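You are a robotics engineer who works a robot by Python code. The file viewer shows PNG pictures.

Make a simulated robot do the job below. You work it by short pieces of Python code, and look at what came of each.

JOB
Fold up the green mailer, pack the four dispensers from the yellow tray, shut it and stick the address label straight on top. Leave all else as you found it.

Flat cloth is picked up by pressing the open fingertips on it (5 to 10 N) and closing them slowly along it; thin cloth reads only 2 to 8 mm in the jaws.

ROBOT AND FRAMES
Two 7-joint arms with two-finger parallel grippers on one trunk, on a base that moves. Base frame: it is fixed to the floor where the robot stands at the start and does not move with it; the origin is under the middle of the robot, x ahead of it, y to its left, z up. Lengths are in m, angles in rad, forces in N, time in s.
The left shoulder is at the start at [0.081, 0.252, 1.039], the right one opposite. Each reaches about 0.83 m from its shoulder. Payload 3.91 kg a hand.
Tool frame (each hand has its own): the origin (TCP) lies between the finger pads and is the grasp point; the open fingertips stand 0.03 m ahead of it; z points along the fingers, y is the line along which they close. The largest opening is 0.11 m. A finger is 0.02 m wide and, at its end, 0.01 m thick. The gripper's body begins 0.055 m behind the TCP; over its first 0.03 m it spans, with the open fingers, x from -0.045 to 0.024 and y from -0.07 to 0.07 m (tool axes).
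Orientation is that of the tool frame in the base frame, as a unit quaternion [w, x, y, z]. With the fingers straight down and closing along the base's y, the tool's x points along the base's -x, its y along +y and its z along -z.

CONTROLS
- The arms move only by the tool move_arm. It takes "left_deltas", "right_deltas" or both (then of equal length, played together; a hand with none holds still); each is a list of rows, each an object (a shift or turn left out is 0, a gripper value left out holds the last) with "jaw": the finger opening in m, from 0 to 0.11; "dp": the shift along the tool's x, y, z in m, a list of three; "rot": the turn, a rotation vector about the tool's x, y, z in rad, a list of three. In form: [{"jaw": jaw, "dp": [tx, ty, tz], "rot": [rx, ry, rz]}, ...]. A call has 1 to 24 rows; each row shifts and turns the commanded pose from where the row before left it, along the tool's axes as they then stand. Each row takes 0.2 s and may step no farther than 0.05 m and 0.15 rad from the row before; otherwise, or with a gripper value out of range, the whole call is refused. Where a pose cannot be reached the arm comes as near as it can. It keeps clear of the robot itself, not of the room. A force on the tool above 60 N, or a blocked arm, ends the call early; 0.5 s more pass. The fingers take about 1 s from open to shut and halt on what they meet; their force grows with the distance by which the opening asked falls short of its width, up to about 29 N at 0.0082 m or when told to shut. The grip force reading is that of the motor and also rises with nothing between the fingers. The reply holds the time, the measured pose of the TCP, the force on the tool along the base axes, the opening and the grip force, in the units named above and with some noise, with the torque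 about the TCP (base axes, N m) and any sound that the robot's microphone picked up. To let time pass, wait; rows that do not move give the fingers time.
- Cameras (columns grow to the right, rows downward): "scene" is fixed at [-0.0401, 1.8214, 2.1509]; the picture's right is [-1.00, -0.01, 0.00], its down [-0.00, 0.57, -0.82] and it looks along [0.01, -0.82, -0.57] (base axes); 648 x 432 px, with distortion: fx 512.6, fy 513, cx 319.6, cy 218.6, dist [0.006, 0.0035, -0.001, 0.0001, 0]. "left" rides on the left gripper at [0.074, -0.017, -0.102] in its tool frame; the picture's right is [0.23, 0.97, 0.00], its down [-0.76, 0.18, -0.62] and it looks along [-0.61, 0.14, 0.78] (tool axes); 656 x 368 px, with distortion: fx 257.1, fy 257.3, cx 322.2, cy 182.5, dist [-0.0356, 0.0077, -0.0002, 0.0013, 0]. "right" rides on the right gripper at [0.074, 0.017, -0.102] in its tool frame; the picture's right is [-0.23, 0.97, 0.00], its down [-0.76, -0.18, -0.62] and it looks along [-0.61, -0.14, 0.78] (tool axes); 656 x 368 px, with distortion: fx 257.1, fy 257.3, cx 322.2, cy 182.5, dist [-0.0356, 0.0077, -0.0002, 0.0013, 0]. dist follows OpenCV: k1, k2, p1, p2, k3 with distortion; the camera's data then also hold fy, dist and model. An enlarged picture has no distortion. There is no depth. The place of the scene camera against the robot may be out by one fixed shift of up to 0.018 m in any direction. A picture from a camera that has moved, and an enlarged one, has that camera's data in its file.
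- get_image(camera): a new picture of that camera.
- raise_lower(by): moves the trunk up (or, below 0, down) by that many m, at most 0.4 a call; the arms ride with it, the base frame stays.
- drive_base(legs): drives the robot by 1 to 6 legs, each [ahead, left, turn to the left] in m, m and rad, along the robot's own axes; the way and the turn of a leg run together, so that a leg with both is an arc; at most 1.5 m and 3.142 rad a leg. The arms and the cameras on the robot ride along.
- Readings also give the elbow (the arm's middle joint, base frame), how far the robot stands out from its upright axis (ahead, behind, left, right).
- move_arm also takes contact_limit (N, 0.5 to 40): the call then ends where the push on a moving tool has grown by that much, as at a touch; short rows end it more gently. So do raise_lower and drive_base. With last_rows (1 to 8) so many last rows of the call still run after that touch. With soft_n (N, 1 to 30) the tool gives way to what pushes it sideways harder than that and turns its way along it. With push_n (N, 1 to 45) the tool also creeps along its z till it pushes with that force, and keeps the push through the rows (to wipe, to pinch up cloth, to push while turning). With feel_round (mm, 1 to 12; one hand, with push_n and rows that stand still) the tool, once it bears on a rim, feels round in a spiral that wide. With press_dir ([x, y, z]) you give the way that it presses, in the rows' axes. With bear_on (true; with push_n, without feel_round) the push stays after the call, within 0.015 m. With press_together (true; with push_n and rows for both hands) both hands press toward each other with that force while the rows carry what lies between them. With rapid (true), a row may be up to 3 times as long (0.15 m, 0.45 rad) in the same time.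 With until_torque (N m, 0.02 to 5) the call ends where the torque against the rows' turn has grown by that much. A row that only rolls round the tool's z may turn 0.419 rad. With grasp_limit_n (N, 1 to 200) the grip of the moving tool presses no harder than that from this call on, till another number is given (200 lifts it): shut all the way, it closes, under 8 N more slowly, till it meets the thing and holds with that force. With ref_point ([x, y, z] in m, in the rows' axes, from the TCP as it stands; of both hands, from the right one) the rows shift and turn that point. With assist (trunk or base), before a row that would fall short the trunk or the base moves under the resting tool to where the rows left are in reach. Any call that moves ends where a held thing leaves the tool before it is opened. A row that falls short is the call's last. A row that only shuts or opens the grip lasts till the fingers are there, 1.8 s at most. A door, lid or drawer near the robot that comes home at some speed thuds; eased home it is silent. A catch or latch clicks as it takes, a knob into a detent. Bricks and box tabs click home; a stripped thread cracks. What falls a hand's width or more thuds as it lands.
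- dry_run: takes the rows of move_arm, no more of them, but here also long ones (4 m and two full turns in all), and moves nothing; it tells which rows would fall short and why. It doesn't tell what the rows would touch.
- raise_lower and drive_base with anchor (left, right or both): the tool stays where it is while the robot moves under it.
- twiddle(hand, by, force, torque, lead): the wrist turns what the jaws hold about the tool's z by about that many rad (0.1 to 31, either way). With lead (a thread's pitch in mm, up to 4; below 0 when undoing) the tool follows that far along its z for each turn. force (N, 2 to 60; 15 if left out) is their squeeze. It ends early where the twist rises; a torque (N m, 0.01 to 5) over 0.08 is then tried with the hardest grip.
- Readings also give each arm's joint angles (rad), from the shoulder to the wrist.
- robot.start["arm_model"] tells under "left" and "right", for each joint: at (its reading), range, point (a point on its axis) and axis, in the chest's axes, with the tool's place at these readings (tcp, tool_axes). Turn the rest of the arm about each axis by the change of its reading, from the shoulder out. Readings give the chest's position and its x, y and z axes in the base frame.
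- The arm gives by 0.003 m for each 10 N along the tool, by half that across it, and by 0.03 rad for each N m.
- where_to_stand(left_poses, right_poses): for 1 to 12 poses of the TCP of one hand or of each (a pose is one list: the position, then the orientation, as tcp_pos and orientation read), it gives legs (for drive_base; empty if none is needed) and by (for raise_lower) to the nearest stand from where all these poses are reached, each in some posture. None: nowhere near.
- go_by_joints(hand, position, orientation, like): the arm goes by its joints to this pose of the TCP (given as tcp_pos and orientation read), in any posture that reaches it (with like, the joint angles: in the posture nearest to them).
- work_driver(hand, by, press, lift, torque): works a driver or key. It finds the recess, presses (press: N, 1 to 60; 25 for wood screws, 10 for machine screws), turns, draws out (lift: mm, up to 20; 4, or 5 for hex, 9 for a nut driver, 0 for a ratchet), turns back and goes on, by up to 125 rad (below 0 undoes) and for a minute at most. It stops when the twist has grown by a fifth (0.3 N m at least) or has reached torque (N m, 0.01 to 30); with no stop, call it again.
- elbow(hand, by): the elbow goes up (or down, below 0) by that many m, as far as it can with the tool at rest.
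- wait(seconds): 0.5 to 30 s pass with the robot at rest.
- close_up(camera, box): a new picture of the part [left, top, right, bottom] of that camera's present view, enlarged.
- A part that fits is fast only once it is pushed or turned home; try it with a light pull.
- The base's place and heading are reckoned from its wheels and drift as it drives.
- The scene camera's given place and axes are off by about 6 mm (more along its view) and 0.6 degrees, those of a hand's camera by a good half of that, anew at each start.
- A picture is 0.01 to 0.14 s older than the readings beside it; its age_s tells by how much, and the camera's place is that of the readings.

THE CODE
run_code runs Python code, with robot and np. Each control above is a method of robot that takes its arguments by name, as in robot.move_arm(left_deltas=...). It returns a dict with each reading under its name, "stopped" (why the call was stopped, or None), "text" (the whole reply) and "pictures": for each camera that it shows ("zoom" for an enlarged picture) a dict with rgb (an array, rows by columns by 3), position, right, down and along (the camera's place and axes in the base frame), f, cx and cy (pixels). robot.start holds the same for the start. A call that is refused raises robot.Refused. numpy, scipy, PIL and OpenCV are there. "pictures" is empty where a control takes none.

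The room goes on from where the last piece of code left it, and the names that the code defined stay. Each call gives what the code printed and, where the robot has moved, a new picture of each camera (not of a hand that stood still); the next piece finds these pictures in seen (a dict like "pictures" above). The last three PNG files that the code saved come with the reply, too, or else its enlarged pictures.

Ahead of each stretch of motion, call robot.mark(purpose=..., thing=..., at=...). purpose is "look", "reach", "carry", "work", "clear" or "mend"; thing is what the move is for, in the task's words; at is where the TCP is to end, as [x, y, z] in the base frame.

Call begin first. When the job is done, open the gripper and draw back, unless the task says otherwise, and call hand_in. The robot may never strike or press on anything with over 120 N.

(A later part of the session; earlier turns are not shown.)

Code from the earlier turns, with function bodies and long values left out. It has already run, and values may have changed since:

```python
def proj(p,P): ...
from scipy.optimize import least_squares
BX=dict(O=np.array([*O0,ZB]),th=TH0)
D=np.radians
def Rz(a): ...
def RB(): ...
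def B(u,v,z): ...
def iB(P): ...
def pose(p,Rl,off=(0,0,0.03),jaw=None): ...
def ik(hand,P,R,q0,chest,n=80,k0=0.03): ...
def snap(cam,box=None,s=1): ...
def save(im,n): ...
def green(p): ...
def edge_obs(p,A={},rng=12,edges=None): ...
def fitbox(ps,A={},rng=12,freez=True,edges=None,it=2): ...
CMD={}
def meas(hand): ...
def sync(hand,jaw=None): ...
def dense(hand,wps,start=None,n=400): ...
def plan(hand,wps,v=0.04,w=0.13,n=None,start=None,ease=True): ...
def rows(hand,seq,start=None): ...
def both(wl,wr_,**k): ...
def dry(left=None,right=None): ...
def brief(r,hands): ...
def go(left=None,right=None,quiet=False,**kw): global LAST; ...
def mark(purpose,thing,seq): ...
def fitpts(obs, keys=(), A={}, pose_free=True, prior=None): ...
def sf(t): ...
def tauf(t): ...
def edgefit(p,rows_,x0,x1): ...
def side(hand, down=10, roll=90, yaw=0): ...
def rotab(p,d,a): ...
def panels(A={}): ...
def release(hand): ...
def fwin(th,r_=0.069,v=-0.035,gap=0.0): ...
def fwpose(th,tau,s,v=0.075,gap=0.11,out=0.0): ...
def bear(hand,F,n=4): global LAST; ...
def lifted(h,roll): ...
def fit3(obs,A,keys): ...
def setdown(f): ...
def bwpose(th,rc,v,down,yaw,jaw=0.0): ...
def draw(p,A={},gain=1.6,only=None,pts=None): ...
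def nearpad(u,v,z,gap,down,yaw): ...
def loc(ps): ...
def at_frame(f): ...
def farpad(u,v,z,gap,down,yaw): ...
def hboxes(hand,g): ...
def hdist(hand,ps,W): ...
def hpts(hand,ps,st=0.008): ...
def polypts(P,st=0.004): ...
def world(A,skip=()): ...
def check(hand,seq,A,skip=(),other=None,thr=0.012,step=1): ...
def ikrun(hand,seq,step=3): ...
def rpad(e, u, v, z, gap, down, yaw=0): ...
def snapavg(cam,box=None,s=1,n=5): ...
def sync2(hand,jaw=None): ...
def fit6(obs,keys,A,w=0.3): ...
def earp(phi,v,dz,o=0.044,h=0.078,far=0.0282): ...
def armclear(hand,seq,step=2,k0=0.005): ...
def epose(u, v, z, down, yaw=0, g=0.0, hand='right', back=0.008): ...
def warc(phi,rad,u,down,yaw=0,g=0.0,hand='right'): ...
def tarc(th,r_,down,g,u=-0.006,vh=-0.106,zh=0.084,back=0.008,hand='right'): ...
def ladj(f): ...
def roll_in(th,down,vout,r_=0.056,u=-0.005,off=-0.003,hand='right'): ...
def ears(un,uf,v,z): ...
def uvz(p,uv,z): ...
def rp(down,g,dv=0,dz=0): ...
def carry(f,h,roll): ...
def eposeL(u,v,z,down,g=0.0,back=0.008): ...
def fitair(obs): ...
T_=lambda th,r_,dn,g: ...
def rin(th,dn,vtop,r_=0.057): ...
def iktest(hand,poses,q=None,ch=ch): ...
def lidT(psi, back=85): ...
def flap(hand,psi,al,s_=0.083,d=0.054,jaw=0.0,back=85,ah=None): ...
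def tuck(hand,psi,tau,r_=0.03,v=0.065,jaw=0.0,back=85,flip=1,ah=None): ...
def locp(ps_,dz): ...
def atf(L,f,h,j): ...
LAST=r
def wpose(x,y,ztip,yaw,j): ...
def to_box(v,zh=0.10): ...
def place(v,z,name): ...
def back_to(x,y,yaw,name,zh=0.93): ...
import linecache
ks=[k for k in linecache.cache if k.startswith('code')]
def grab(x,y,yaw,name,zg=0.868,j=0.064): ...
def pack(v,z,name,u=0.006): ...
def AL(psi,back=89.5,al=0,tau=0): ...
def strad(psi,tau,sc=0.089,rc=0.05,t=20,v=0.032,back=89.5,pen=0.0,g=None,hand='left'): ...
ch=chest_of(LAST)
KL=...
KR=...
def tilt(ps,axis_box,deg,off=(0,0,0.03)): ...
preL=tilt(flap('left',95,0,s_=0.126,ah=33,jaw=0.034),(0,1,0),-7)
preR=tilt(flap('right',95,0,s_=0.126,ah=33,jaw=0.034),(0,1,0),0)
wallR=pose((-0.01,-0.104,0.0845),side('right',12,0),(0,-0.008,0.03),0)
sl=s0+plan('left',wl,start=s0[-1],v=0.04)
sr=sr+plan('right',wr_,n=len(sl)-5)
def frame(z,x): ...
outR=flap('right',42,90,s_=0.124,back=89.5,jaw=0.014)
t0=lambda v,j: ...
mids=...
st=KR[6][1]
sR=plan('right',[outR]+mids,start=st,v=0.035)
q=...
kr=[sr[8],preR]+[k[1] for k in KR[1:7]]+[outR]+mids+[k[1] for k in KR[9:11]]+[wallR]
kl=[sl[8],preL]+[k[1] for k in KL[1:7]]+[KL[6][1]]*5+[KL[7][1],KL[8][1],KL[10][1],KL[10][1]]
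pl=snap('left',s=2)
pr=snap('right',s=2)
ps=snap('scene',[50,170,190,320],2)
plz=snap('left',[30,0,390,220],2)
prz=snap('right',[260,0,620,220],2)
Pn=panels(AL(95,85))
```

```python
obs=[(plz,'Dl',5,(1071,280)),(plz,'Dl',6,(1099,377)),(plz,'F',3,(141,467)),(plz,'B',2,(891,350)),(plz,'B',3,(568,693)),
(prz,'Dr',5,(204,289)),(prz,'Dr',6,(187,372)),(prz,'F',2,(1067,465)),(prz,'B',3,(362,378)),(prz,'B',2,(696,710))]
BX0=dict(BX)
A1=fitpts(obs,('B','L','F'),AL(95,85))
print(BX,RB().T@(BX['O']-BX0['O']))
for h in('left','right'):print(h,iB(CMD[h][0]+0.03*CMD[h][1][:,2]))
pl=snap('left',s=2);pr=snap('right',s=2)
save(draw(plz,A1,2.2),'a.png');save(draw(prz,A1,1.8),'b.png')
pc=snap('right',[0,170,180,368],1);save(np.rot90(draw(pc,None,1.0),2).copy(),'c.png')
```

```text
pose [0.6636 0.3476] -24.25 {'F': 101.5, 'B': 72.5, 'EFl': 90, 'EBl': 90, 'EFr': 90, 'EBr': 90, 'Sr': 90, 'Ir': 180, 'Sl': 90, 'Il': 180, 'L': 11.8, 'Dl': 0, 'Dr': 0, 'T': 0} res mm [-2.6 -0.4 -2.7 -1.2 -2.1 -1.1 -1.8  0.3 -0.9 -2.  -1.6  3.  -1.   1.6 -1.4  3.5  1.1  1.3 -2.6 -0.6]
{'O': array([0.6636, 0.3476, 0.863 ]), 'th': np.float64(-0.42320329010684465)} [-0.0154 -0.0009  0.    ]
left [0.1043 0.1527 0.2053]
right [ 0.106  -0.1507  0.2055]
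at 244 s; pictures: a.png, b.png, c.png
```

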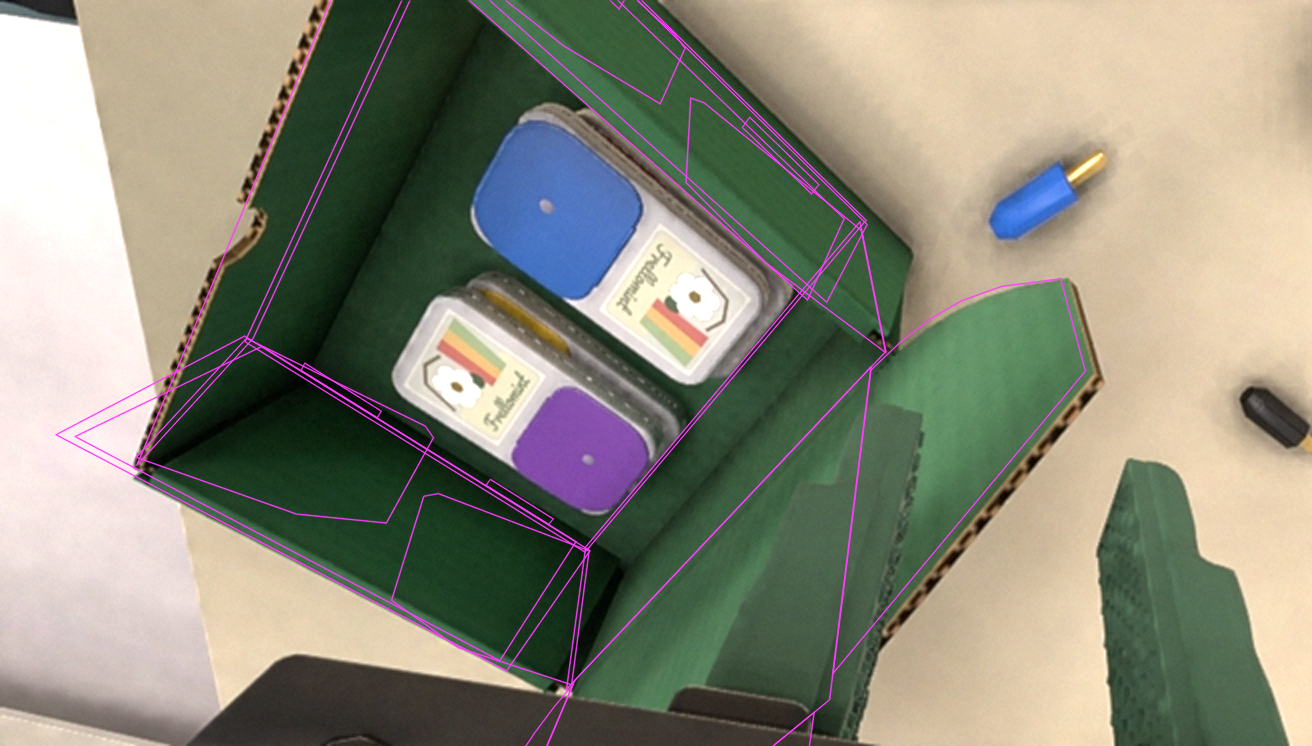

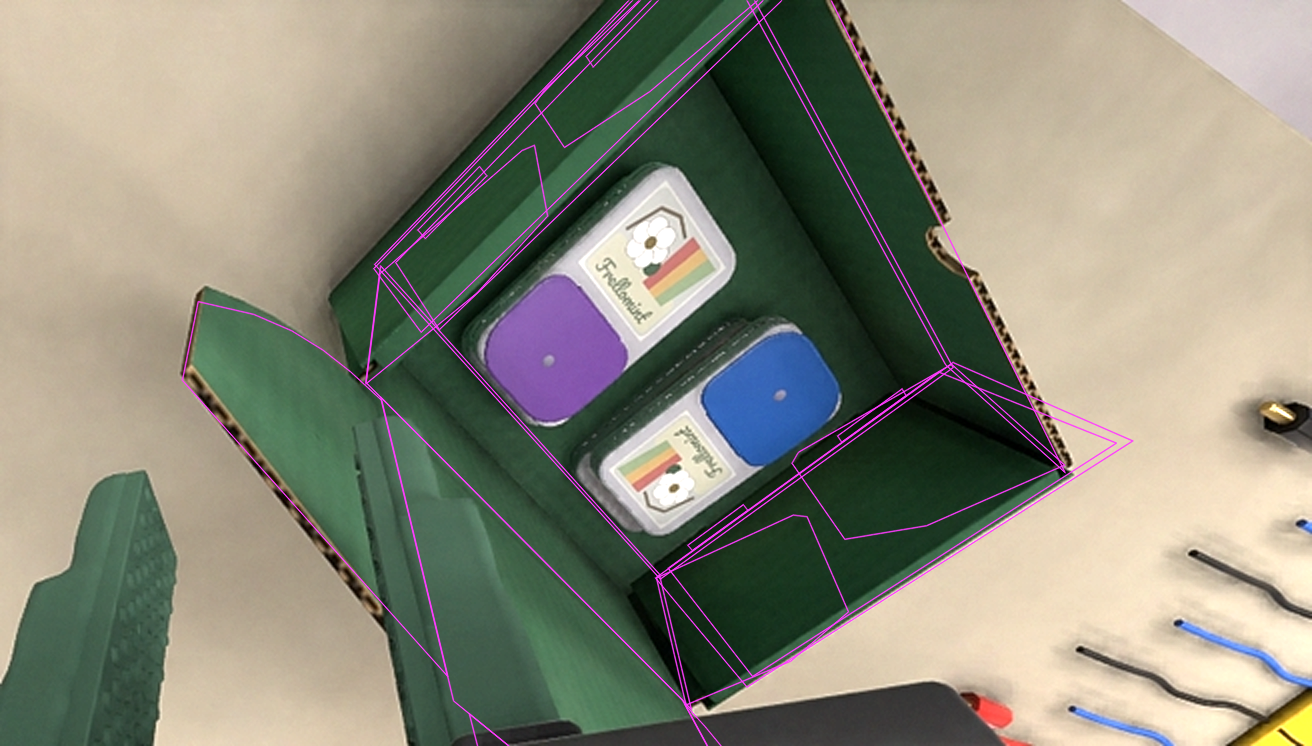

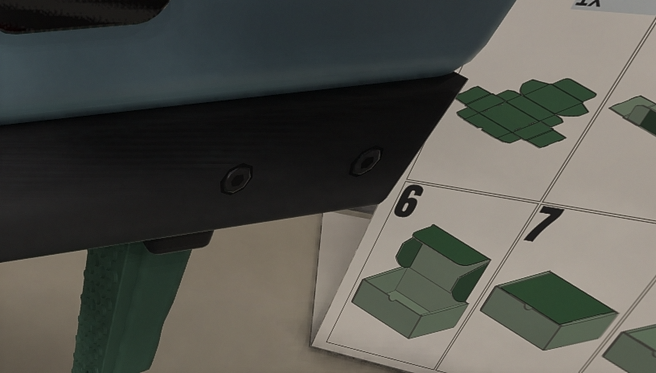

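```python
BX.update(BX0)
def fitz(obs,keys,A,wz=0.3):
    A=dict(A);x0=np.r_[0,0,0,0,[A[k] for k in keys]]
    def f(x):
        a=dict(A);a.update(zip(keys,x[4:]));Pn=panels(a);r=[]
        for p,k,i,uv in obs:
            X=Pn[k][i] if isinstance(i,int) else np.mean([Pn[k][j] for j in i],0)
            W=B(*(Rz(x[3])@X+x[:3]/1000));r+=list((proj(p,W)[0]-uv)/p['f']*np.linalg.norm(W-p['position'])*1000)
        return np.r_[r,x[2]*wz]
    s_=least_squares(f,x0);A.update(zip(keys,s_.x[4:].round(1).tolist()));print('du dv dz yaw',s_.x[:4].round(2),{k:A[k] for k in keys},'psi',180-A['B']-A['L'],s_.fun[:-1].round(1));return A,s_.x[:4]
obs2=obs+[(plz,'Sr',3,(139,476)),(plz,'Sl',1,(905,252)),(prz,'Sr',1,(335,300)),(prz,'Sl',3,(1068,475))]
Pn=panels(AL(95,85));print(Pn['Sl'].round(4),Pn['Sr'].round(4))
A1,x=fitz(obs,('B','L'),dict(AL(95,85),F=89.5))
A2,x2=fitz(obs2,('B','L','F'),dict(AL(95,85),F=89.5))
```

```text
[[-0.0728  0.1052 -0.0013]
 [ 0.0728  0.1052 -0.0013]
 [ 0.0728  0.1052  0.0832]
 [-0.0728  0.1052  0.0832]] [[-0.0728 -0.1052 -0.0013]
 [ 0.0728 -0.1052 -0.0013]
 [ 0.0728 -0.1052  0.0832]
 [-0.0728 -0.1052  0.0832]]
du dv dz yaw [ 1.55 -0.88 -2.63 -0.24] {'B': 84.4, 'L': 0.1} psi 95.5 [-2.6 -0.2 -2.9 -1.1 -1.9 -1.8 -1.9  0.6 -1.1 -1.5 -1.5  3.2 -0.9  1.7 -1.7  2.7  1.1  1.6 -2.3 -0.2]
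du dv dz yaw [ 3.98 -1.12 -2.7  -0.06] {'B': 86.1, 'L': -1.5, 'F': 87.8} psi 95.4 [-3.  -0.6 -3.2 -1.5 -1.5 -1.2 -2.2  0.4 -0.8 -1.2 -1.8  3.6 -1.2  2.1 -1.4  1.9  0.9  1.9 -1.9 -0.3 -1.5 -3.   0.7  3.5  0.1  2.1 -0.6 -0.6]
at 244 s; pictures: none, as the robot has not moved
```

```python
BX['O']=BX0['O']+RB()@np.array([0.0025,-0.0007,0]);BX['th']=BX0['th']-D(0.1)
def fl2(*a,**k):return [flap(h,*a,**k) for h in('left','right')]
P0=95.4
sl,sr=both([flap('left',P0,0,ah=33,jaw=0.034)],[flap('right',P0,0,ah=33,jaw=0.034)],v=0.018)
sl.append(flap('left',P0,0,ah=33,jaw=0.02));sr.append(flap('right',P0,0,ah=33,jaw=0.02))
r=go(sl,sr)
pl=snap('left',s=2);pr=snap('right',s=2)
save(draw(pl,AL(P0,85),1.8),'a.png');save(draw(pr,AL(P0,85),1.6),'b.png')
```

```text
left tcp(box) [0.0883 0.1502 0.1949] F(box) [0.2 0.4 0.4] T [0.02, 0.0, -0.02] gap 0.0198 grip 0.1 q [2.176, -0.061, -1.454, 0.487, 1.562, -1.836, -0.845] elb [0.568, 0.5697, 1.1934]
right tcp(box) [ 0.0897 -0.1512  0.1951] F(box) [ 0.6 -0.4  0.9] T [0.01, -0.01, -0.02] gap 0.0195 grip 0.0 q [2.147, 0.66, -1.422, 1.578, -1.379, 1.808, -2.77] elb [0.51, -0.063, 1.1776]
t 245.3 stopped: None ["left joints allow a turn about the tool's z of: [2.094, -3.84]", "right joints allow a turn about the tool's z of: [6.109, -0.175]", 'stops so far: 1'] chest [0.2201, 0.3745, 1.1504]
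left meas-cmd (box mm) [ 0.2  1.  -0.7] rot deg [-0.17 -0.16 -0.1 ]
right meas-cmd (box mm) [ 0.3 -0.7  1.5] rot deg [ 0.07 -0.03  0.04]
at 245 s; pictures: scene, right, left, a.png, b.png
```

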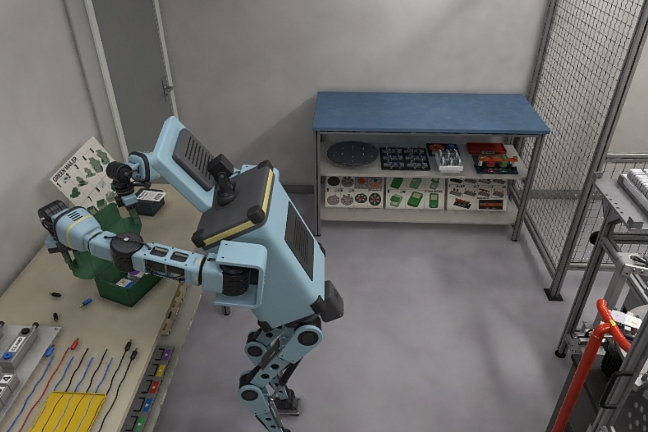

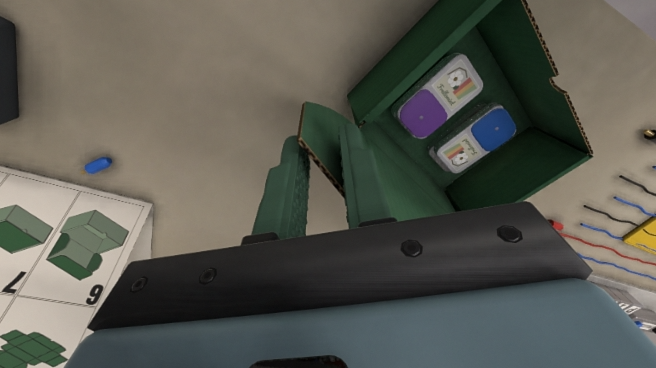

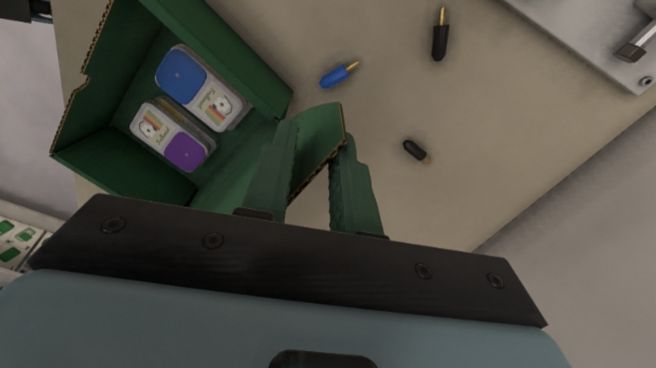

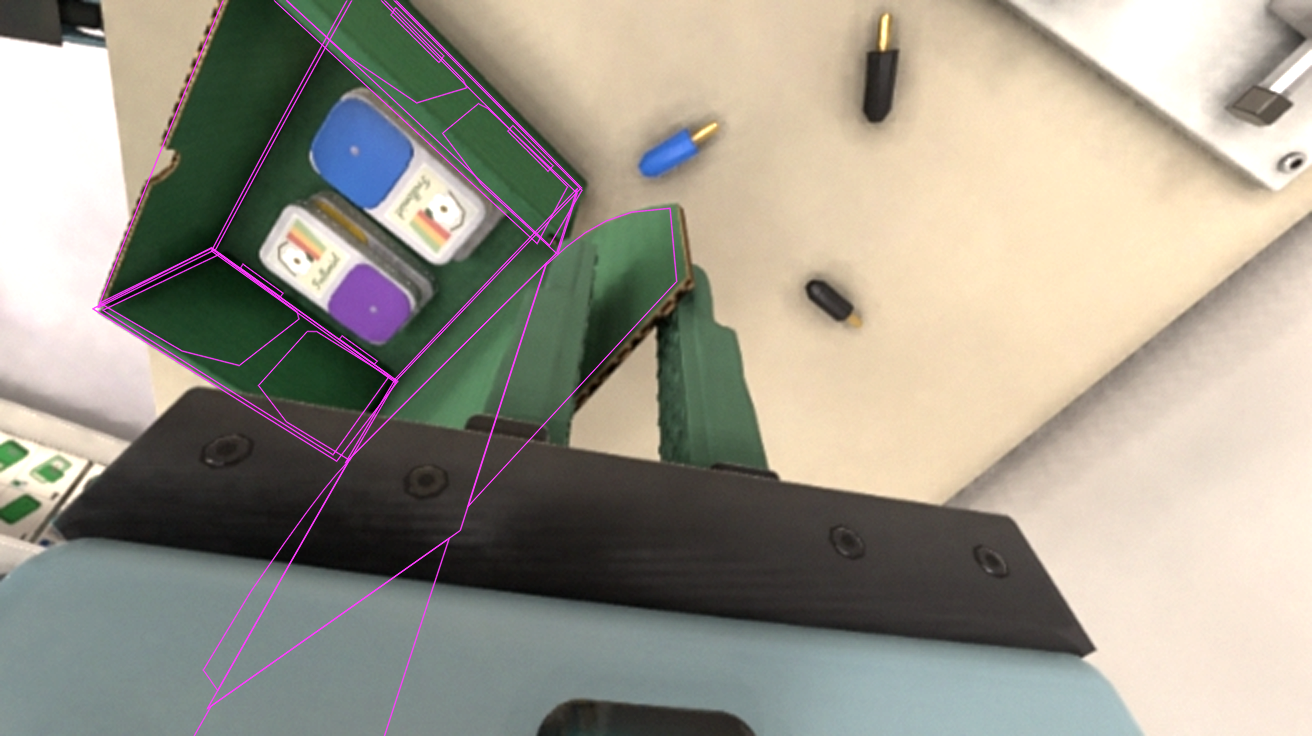

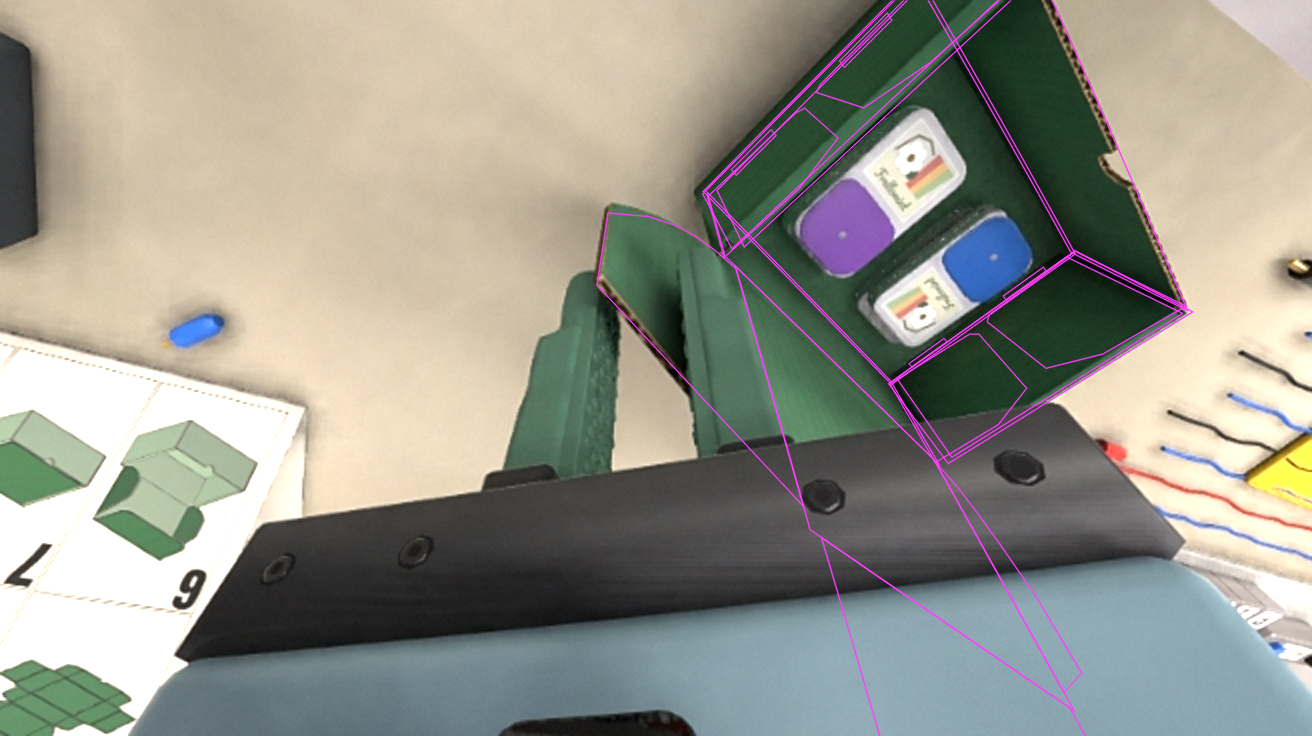

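```python
prof=[(1,33,0.014),(7,33,0.0100),(15,33,0.0065),(23,33,0.0032),(31,34,0.0),(39,39,0.0),(47,47,0.0),(55,55,0.0),(63,63,0.0),(71,71,0.0),(79,79,0.0),(86,86,0.0),(92,91,0.0),(95,93.5,0.0)]
ps_=np.interp(range(len(prof)),[0,6,len(prof)-1],[P0,P0,93]);bk=85+(P0-ps_)
sl=[flap('left',p,a,ah=h,jaw=j,back=b) for (a,h,j),p,b in zip(prof,ps_,bk)];sr=[flap('right',p,a,ah=h,jaw=j,back=b) for (a,h,j),p,b in zip(prof,ps_,bk)]
print(max(np.linalg.norm(x['rot']) for x in rows('left',sl)),max(np.linalg.norm(x['rot']) for x in rows('right',sr)))
mark('work','dust flaps of the green mailer',sl)
r=go(sl,sr)
Ac=AL(93,87.4,95)
pl=snap('left',s=2);pr=snap('right',s=2);ps=snap('scene',[50,170,190,320],2)
save(draw(pl,Ac,2.0),'a.png');save(draw(pr,Ac,1.8),'b.png');save(draw(ps,Ac,1.5,only=['L','T','Dl','Dr','Sl']),'c.png')
```

```text
0.1397543014049059 0.13975430140490588
left tcp(box) [0.0275 0.0918 0.1972] F(box) [ 0.1  3.4 -0.2] T [0.16, 0.02, 0.12] gap 0.0031 grip 6.4 q [2.176, 0.182, -1.449, 1.187, 1.679, -1.798, 0.691] elb [0.5683, 0.6536, 1.1876]
right tcp(box) [ 0.029  -0.0928  0.1988] F(box) [-0.5 -2.8 -0.2] T [-0.03, -0.06, -0.09] gap 0.0027 grip 9.6 q [2.244, 0.536, -1.52, 1.682, -1.316, 1.707, -1.492] elb [0.5267, -0.024, 1.2018]
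t 248.9 stopped: None ["left joints allow a turn about the tool's z of: [3.665, -2.269]", "right joints allow a turn about the tool's z of: [4.887, -1.396]", 'stops so far: 1'] chest [0.2204, 0.3743, 1.1494]
left meas-cmd (box mm) [ 0.2 -0.1 -0.2] rot deg [-0.3  -0.25  0.86]
right meas-cmd (box mm) [ 1.4 -0.   0.5] rot deg [ 0.    0.23 -0.27]
at 249 s; pictures: scene, right, left, a.png, b.png, c.png
```

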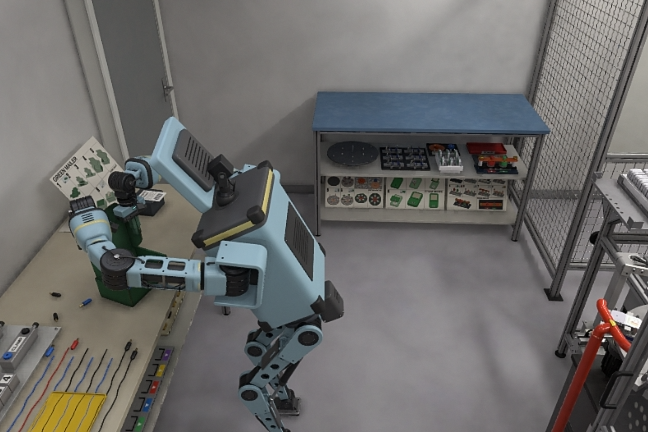

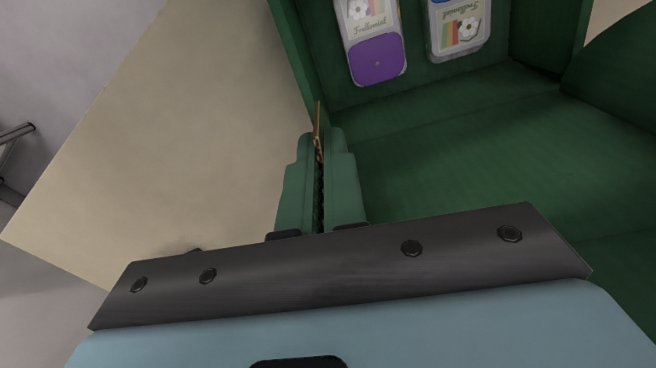

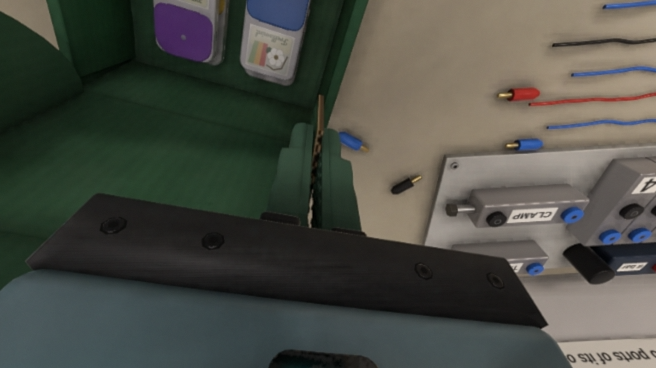

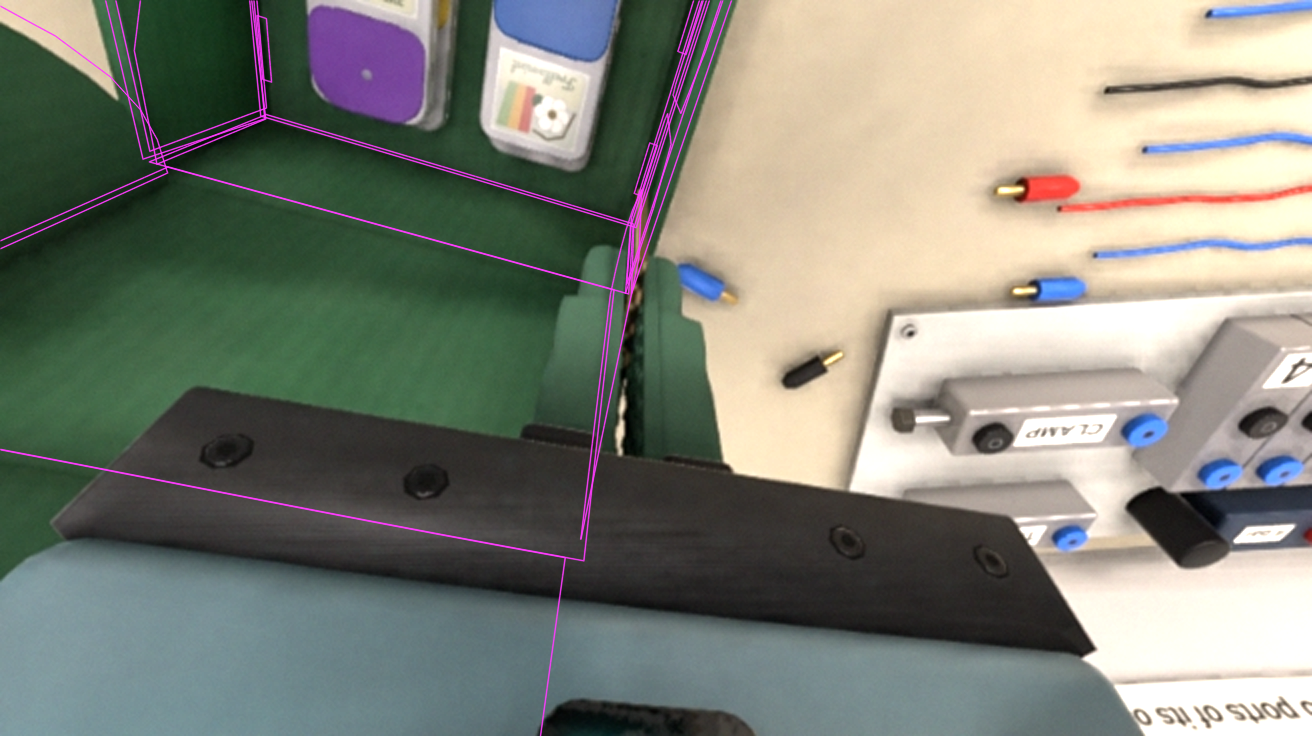

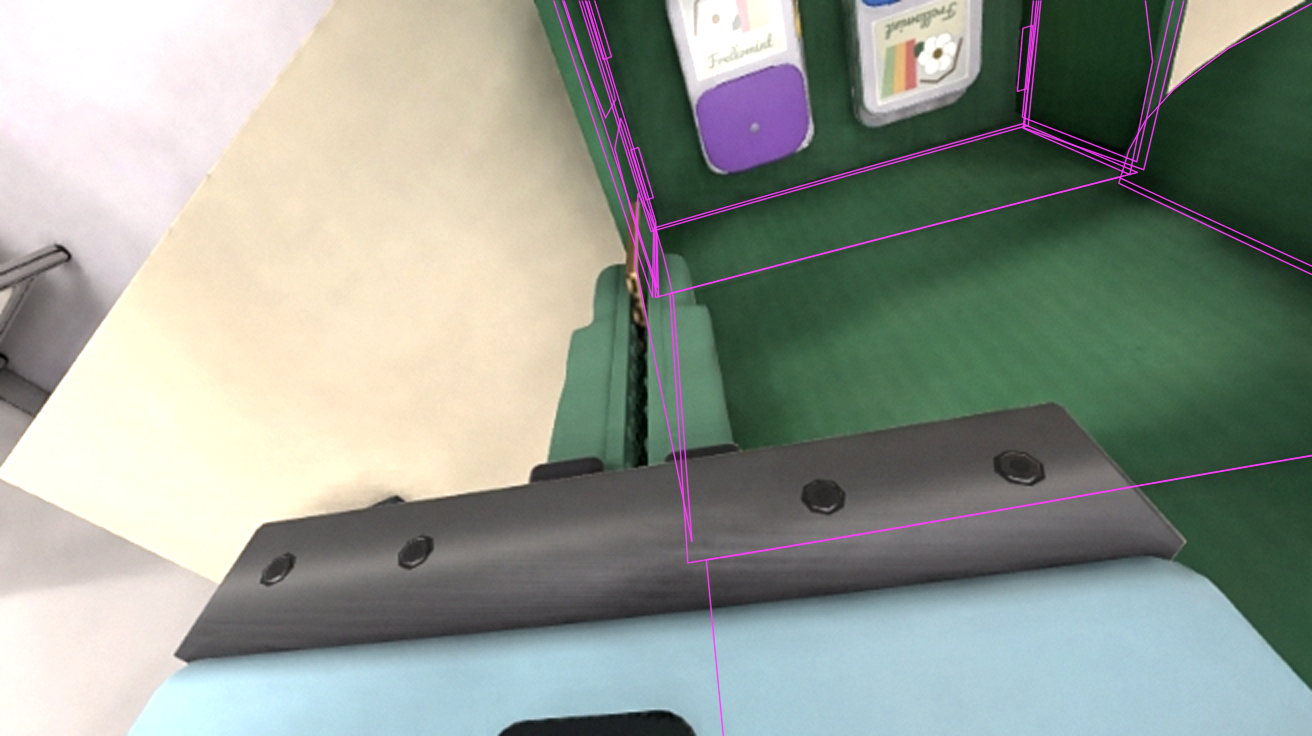

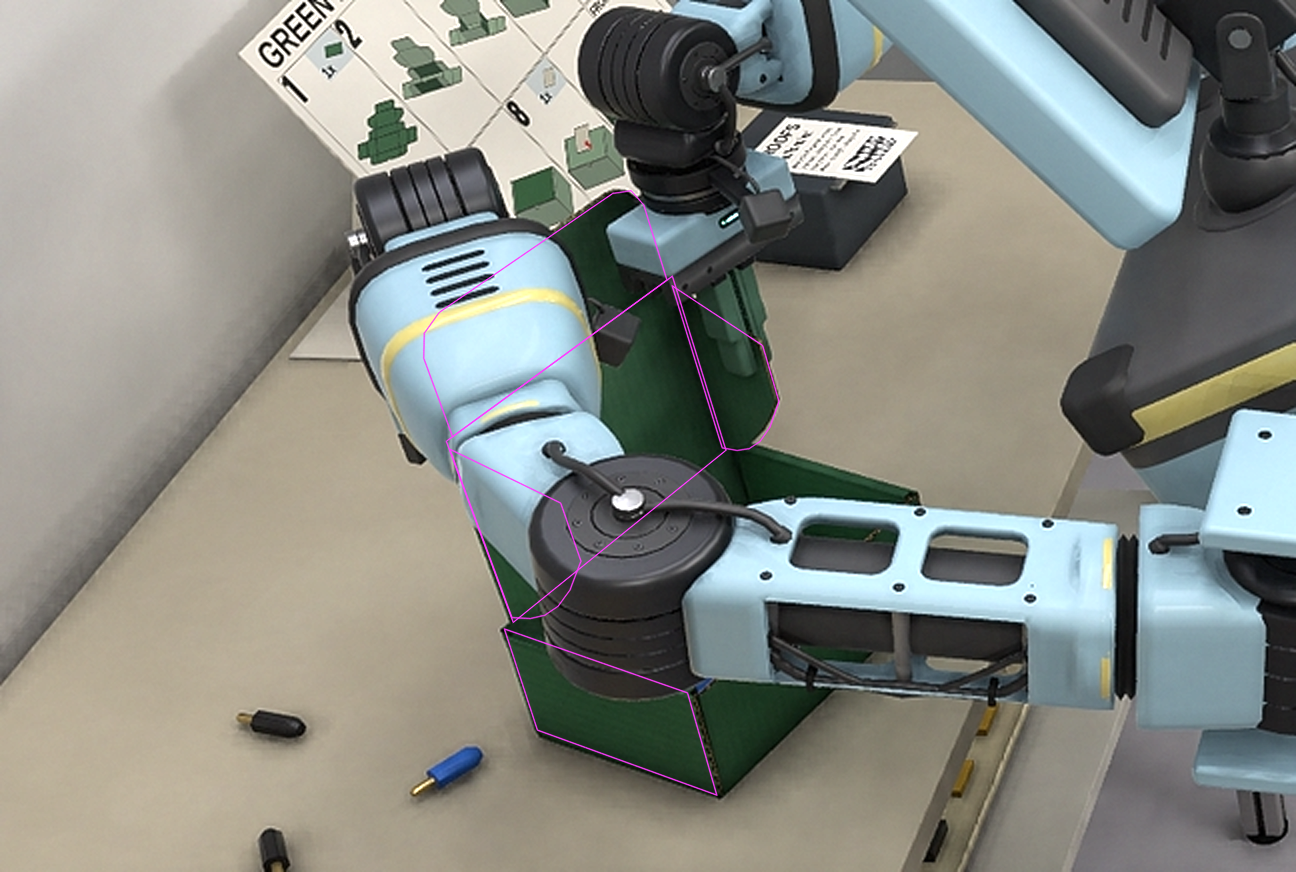

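```python
print(LAST['text'])
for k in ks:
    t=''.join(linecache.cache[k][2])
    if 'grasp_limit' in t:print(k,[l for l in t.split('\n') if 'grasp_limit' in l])
print(rows('left',sl,start=sl[0])[-1])
plz=snap('left',[250,0,410,160],2);prz=snap('right',[240,0,400,160],2)
save(draw(plz,None,2.6),'a.png');save(draw(prz,None,2.2),'b.png')
```

```text
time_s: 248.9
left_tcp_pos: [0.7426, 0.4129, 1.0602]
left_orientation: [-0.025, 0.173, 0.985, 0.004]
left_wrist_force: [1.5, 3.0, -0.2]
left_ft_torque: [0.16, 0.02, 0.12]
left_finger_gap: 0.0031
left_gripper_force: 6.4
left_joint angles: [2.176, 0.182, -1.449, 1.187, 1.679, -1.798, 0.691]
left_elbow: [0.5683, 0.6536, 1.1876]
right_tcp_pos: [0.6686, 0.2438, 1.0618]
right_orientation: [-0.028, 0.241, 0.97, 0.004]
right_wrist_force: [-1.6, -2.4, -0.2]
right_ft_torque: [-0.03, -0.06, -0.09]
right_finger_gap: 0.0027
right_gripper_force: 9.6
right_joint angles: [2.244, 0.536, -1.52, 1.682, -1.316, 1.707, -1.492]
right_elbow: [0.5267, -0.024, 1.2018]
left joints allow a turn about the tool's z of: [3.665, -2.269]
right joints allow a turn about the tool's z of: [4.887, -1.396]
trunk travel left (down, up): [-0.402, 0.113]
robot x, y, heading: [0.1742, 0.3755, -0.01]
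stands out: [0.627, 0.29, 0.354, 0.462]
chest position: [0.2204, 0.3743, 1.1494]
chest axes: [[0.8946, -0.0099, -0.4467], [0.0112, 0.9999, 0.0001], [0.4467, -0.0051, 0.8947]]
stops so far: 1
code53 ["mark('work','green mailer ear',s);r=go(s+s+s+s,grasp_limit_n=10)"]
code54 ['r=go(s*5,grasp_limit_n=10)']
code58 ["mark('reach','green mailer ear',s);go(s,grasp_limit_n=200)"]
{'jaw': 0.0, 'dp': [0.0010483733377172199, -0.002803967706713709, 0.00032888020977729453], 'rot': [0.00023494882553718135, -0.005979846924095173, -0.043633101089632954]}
at 249 s; pictures: a.png, b.png
```

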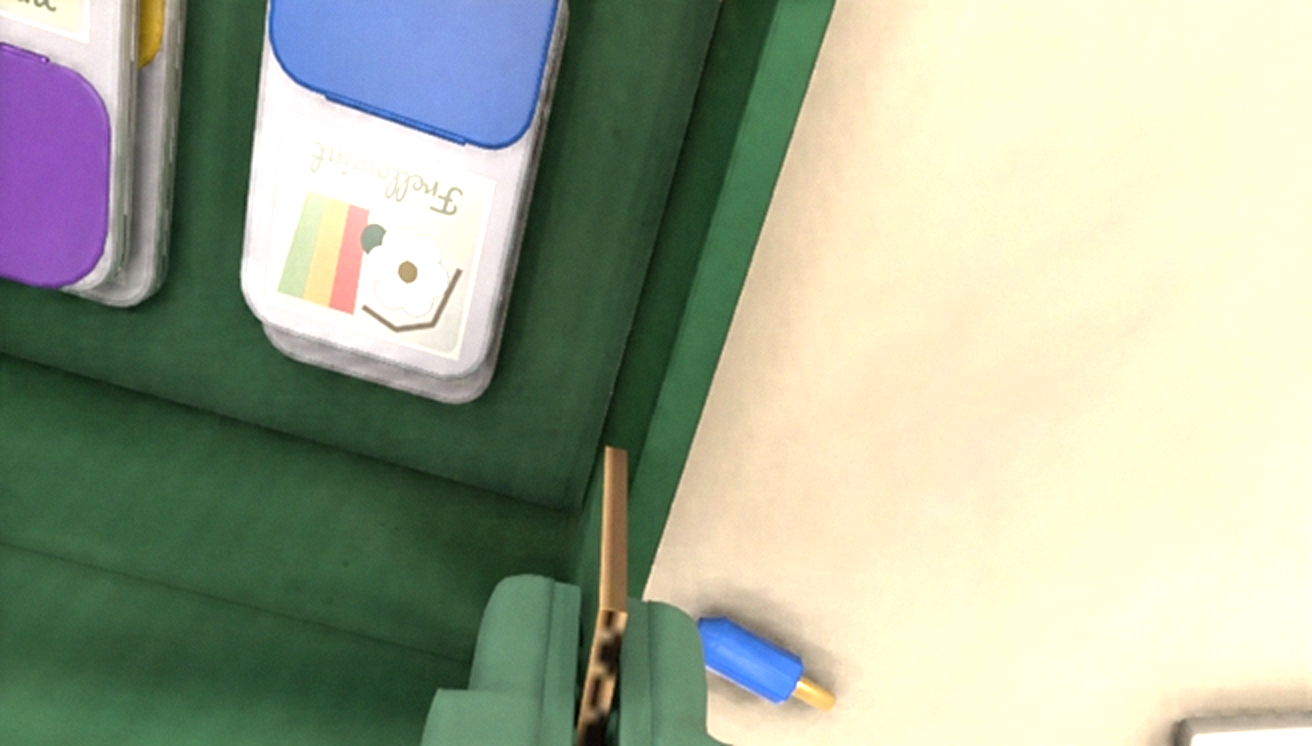

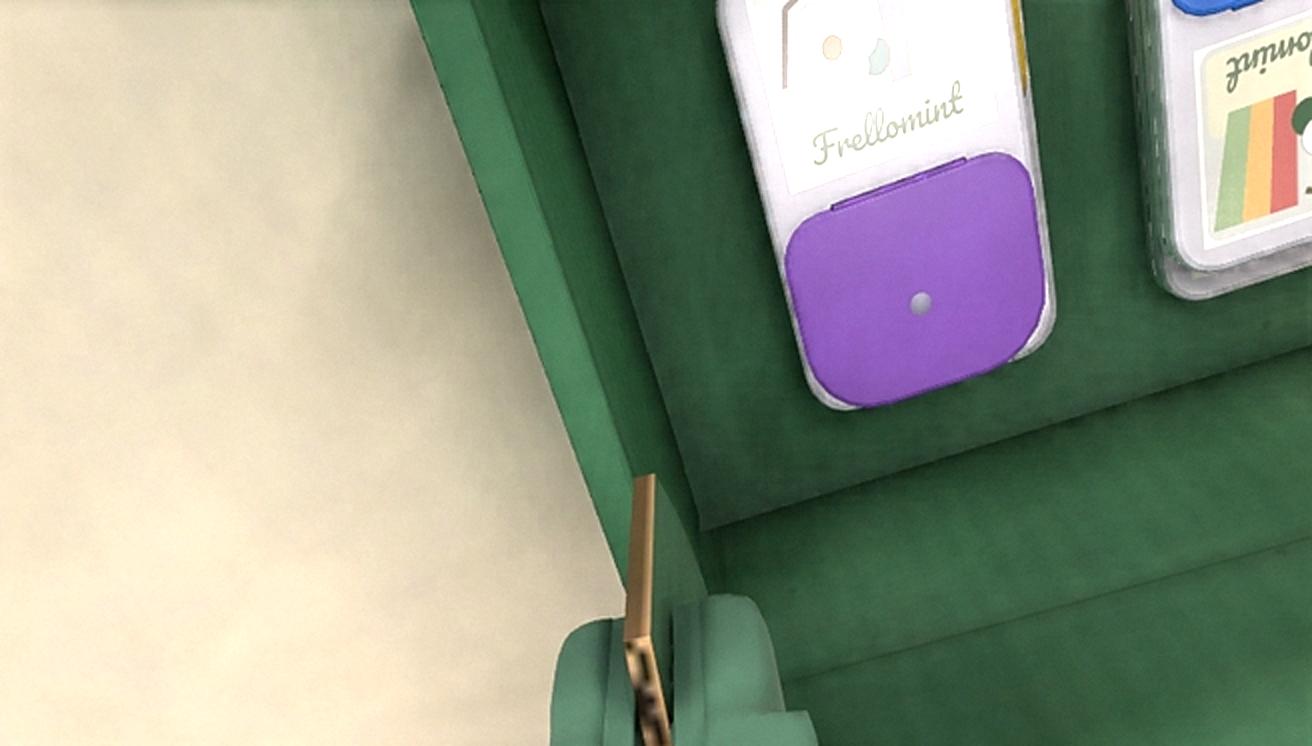

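```python
seq=[(90.5,89),(85,89.5),(78,89.5),(71,89.5),(66,89.5)]
sl=[flap('left',p,95.5,ah=94,back=b) for p,b in seq];sr=[flap('right',p,95.5,ah=94,back=b) for p,b in seq]
mark('work','lid of the green mailer',[flap('left',42,95,back=89.5)])
r=go(sl,sr)
Ac=AL(66,89.5,95)
pl=snap('left',s=2);pr=snap('right',s=2);ps=snap('scene',[50,170,190,320],2)
save(draw(pl,Ac,2.4,only=['Dr','Sr','Ir','B','base']),'a.png');save(draw(pr,Ac,2.2,only=['Dl','Sl','Il','B','base']),'b.png');save(draw(ps,Ac,1.5,only=['L','T','Dl','Dr','Sl']),'c.png')
```

```text
left tcp(box) [-0.025   0.0895  0.1643] F(box) [-0.5  3.5  2.4] T [0.06, -0.1, 0.22] gap 0.0035 grip 6.9 q [2.119, 0.522, -1.475, 1.916, 1.323, -1.442, 1.077] elb [0.5476, 0.7608, 1.1649]
right tcp(box) [-0.0221 -0.0914  0.1647] F(box) [-0.9 -4.9  0.8] T [0.11, 0.11, -0.14] gap 0.0027 grip 9.5 q [2.334, 0.489, -1.665, 2.121, -1.705, 1.653, -1.044] elb [0.5311, -0.0116, 1.2247]
t 250.5 stopped: None ["left joints allow a turn about the tool's z of: [4.014, -2.094]", "right joints allow a turn about the tool's z of: [4.014, -1.92]", 'stops so far: 1'] chest [0.2199, 0.3742, 1.1443]
left meas-cmd (box mm) [-1.7 -1.   0.3] rot deg [-0.05 -0.62  0.31]
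right meas-cmd (box mm) [ 0.2 -1.6  0.9] rot deg [ 0.43 -0.01 -0.23]
at 250 s; pictures: scene, right, left, a.png, b.png, c.png
```

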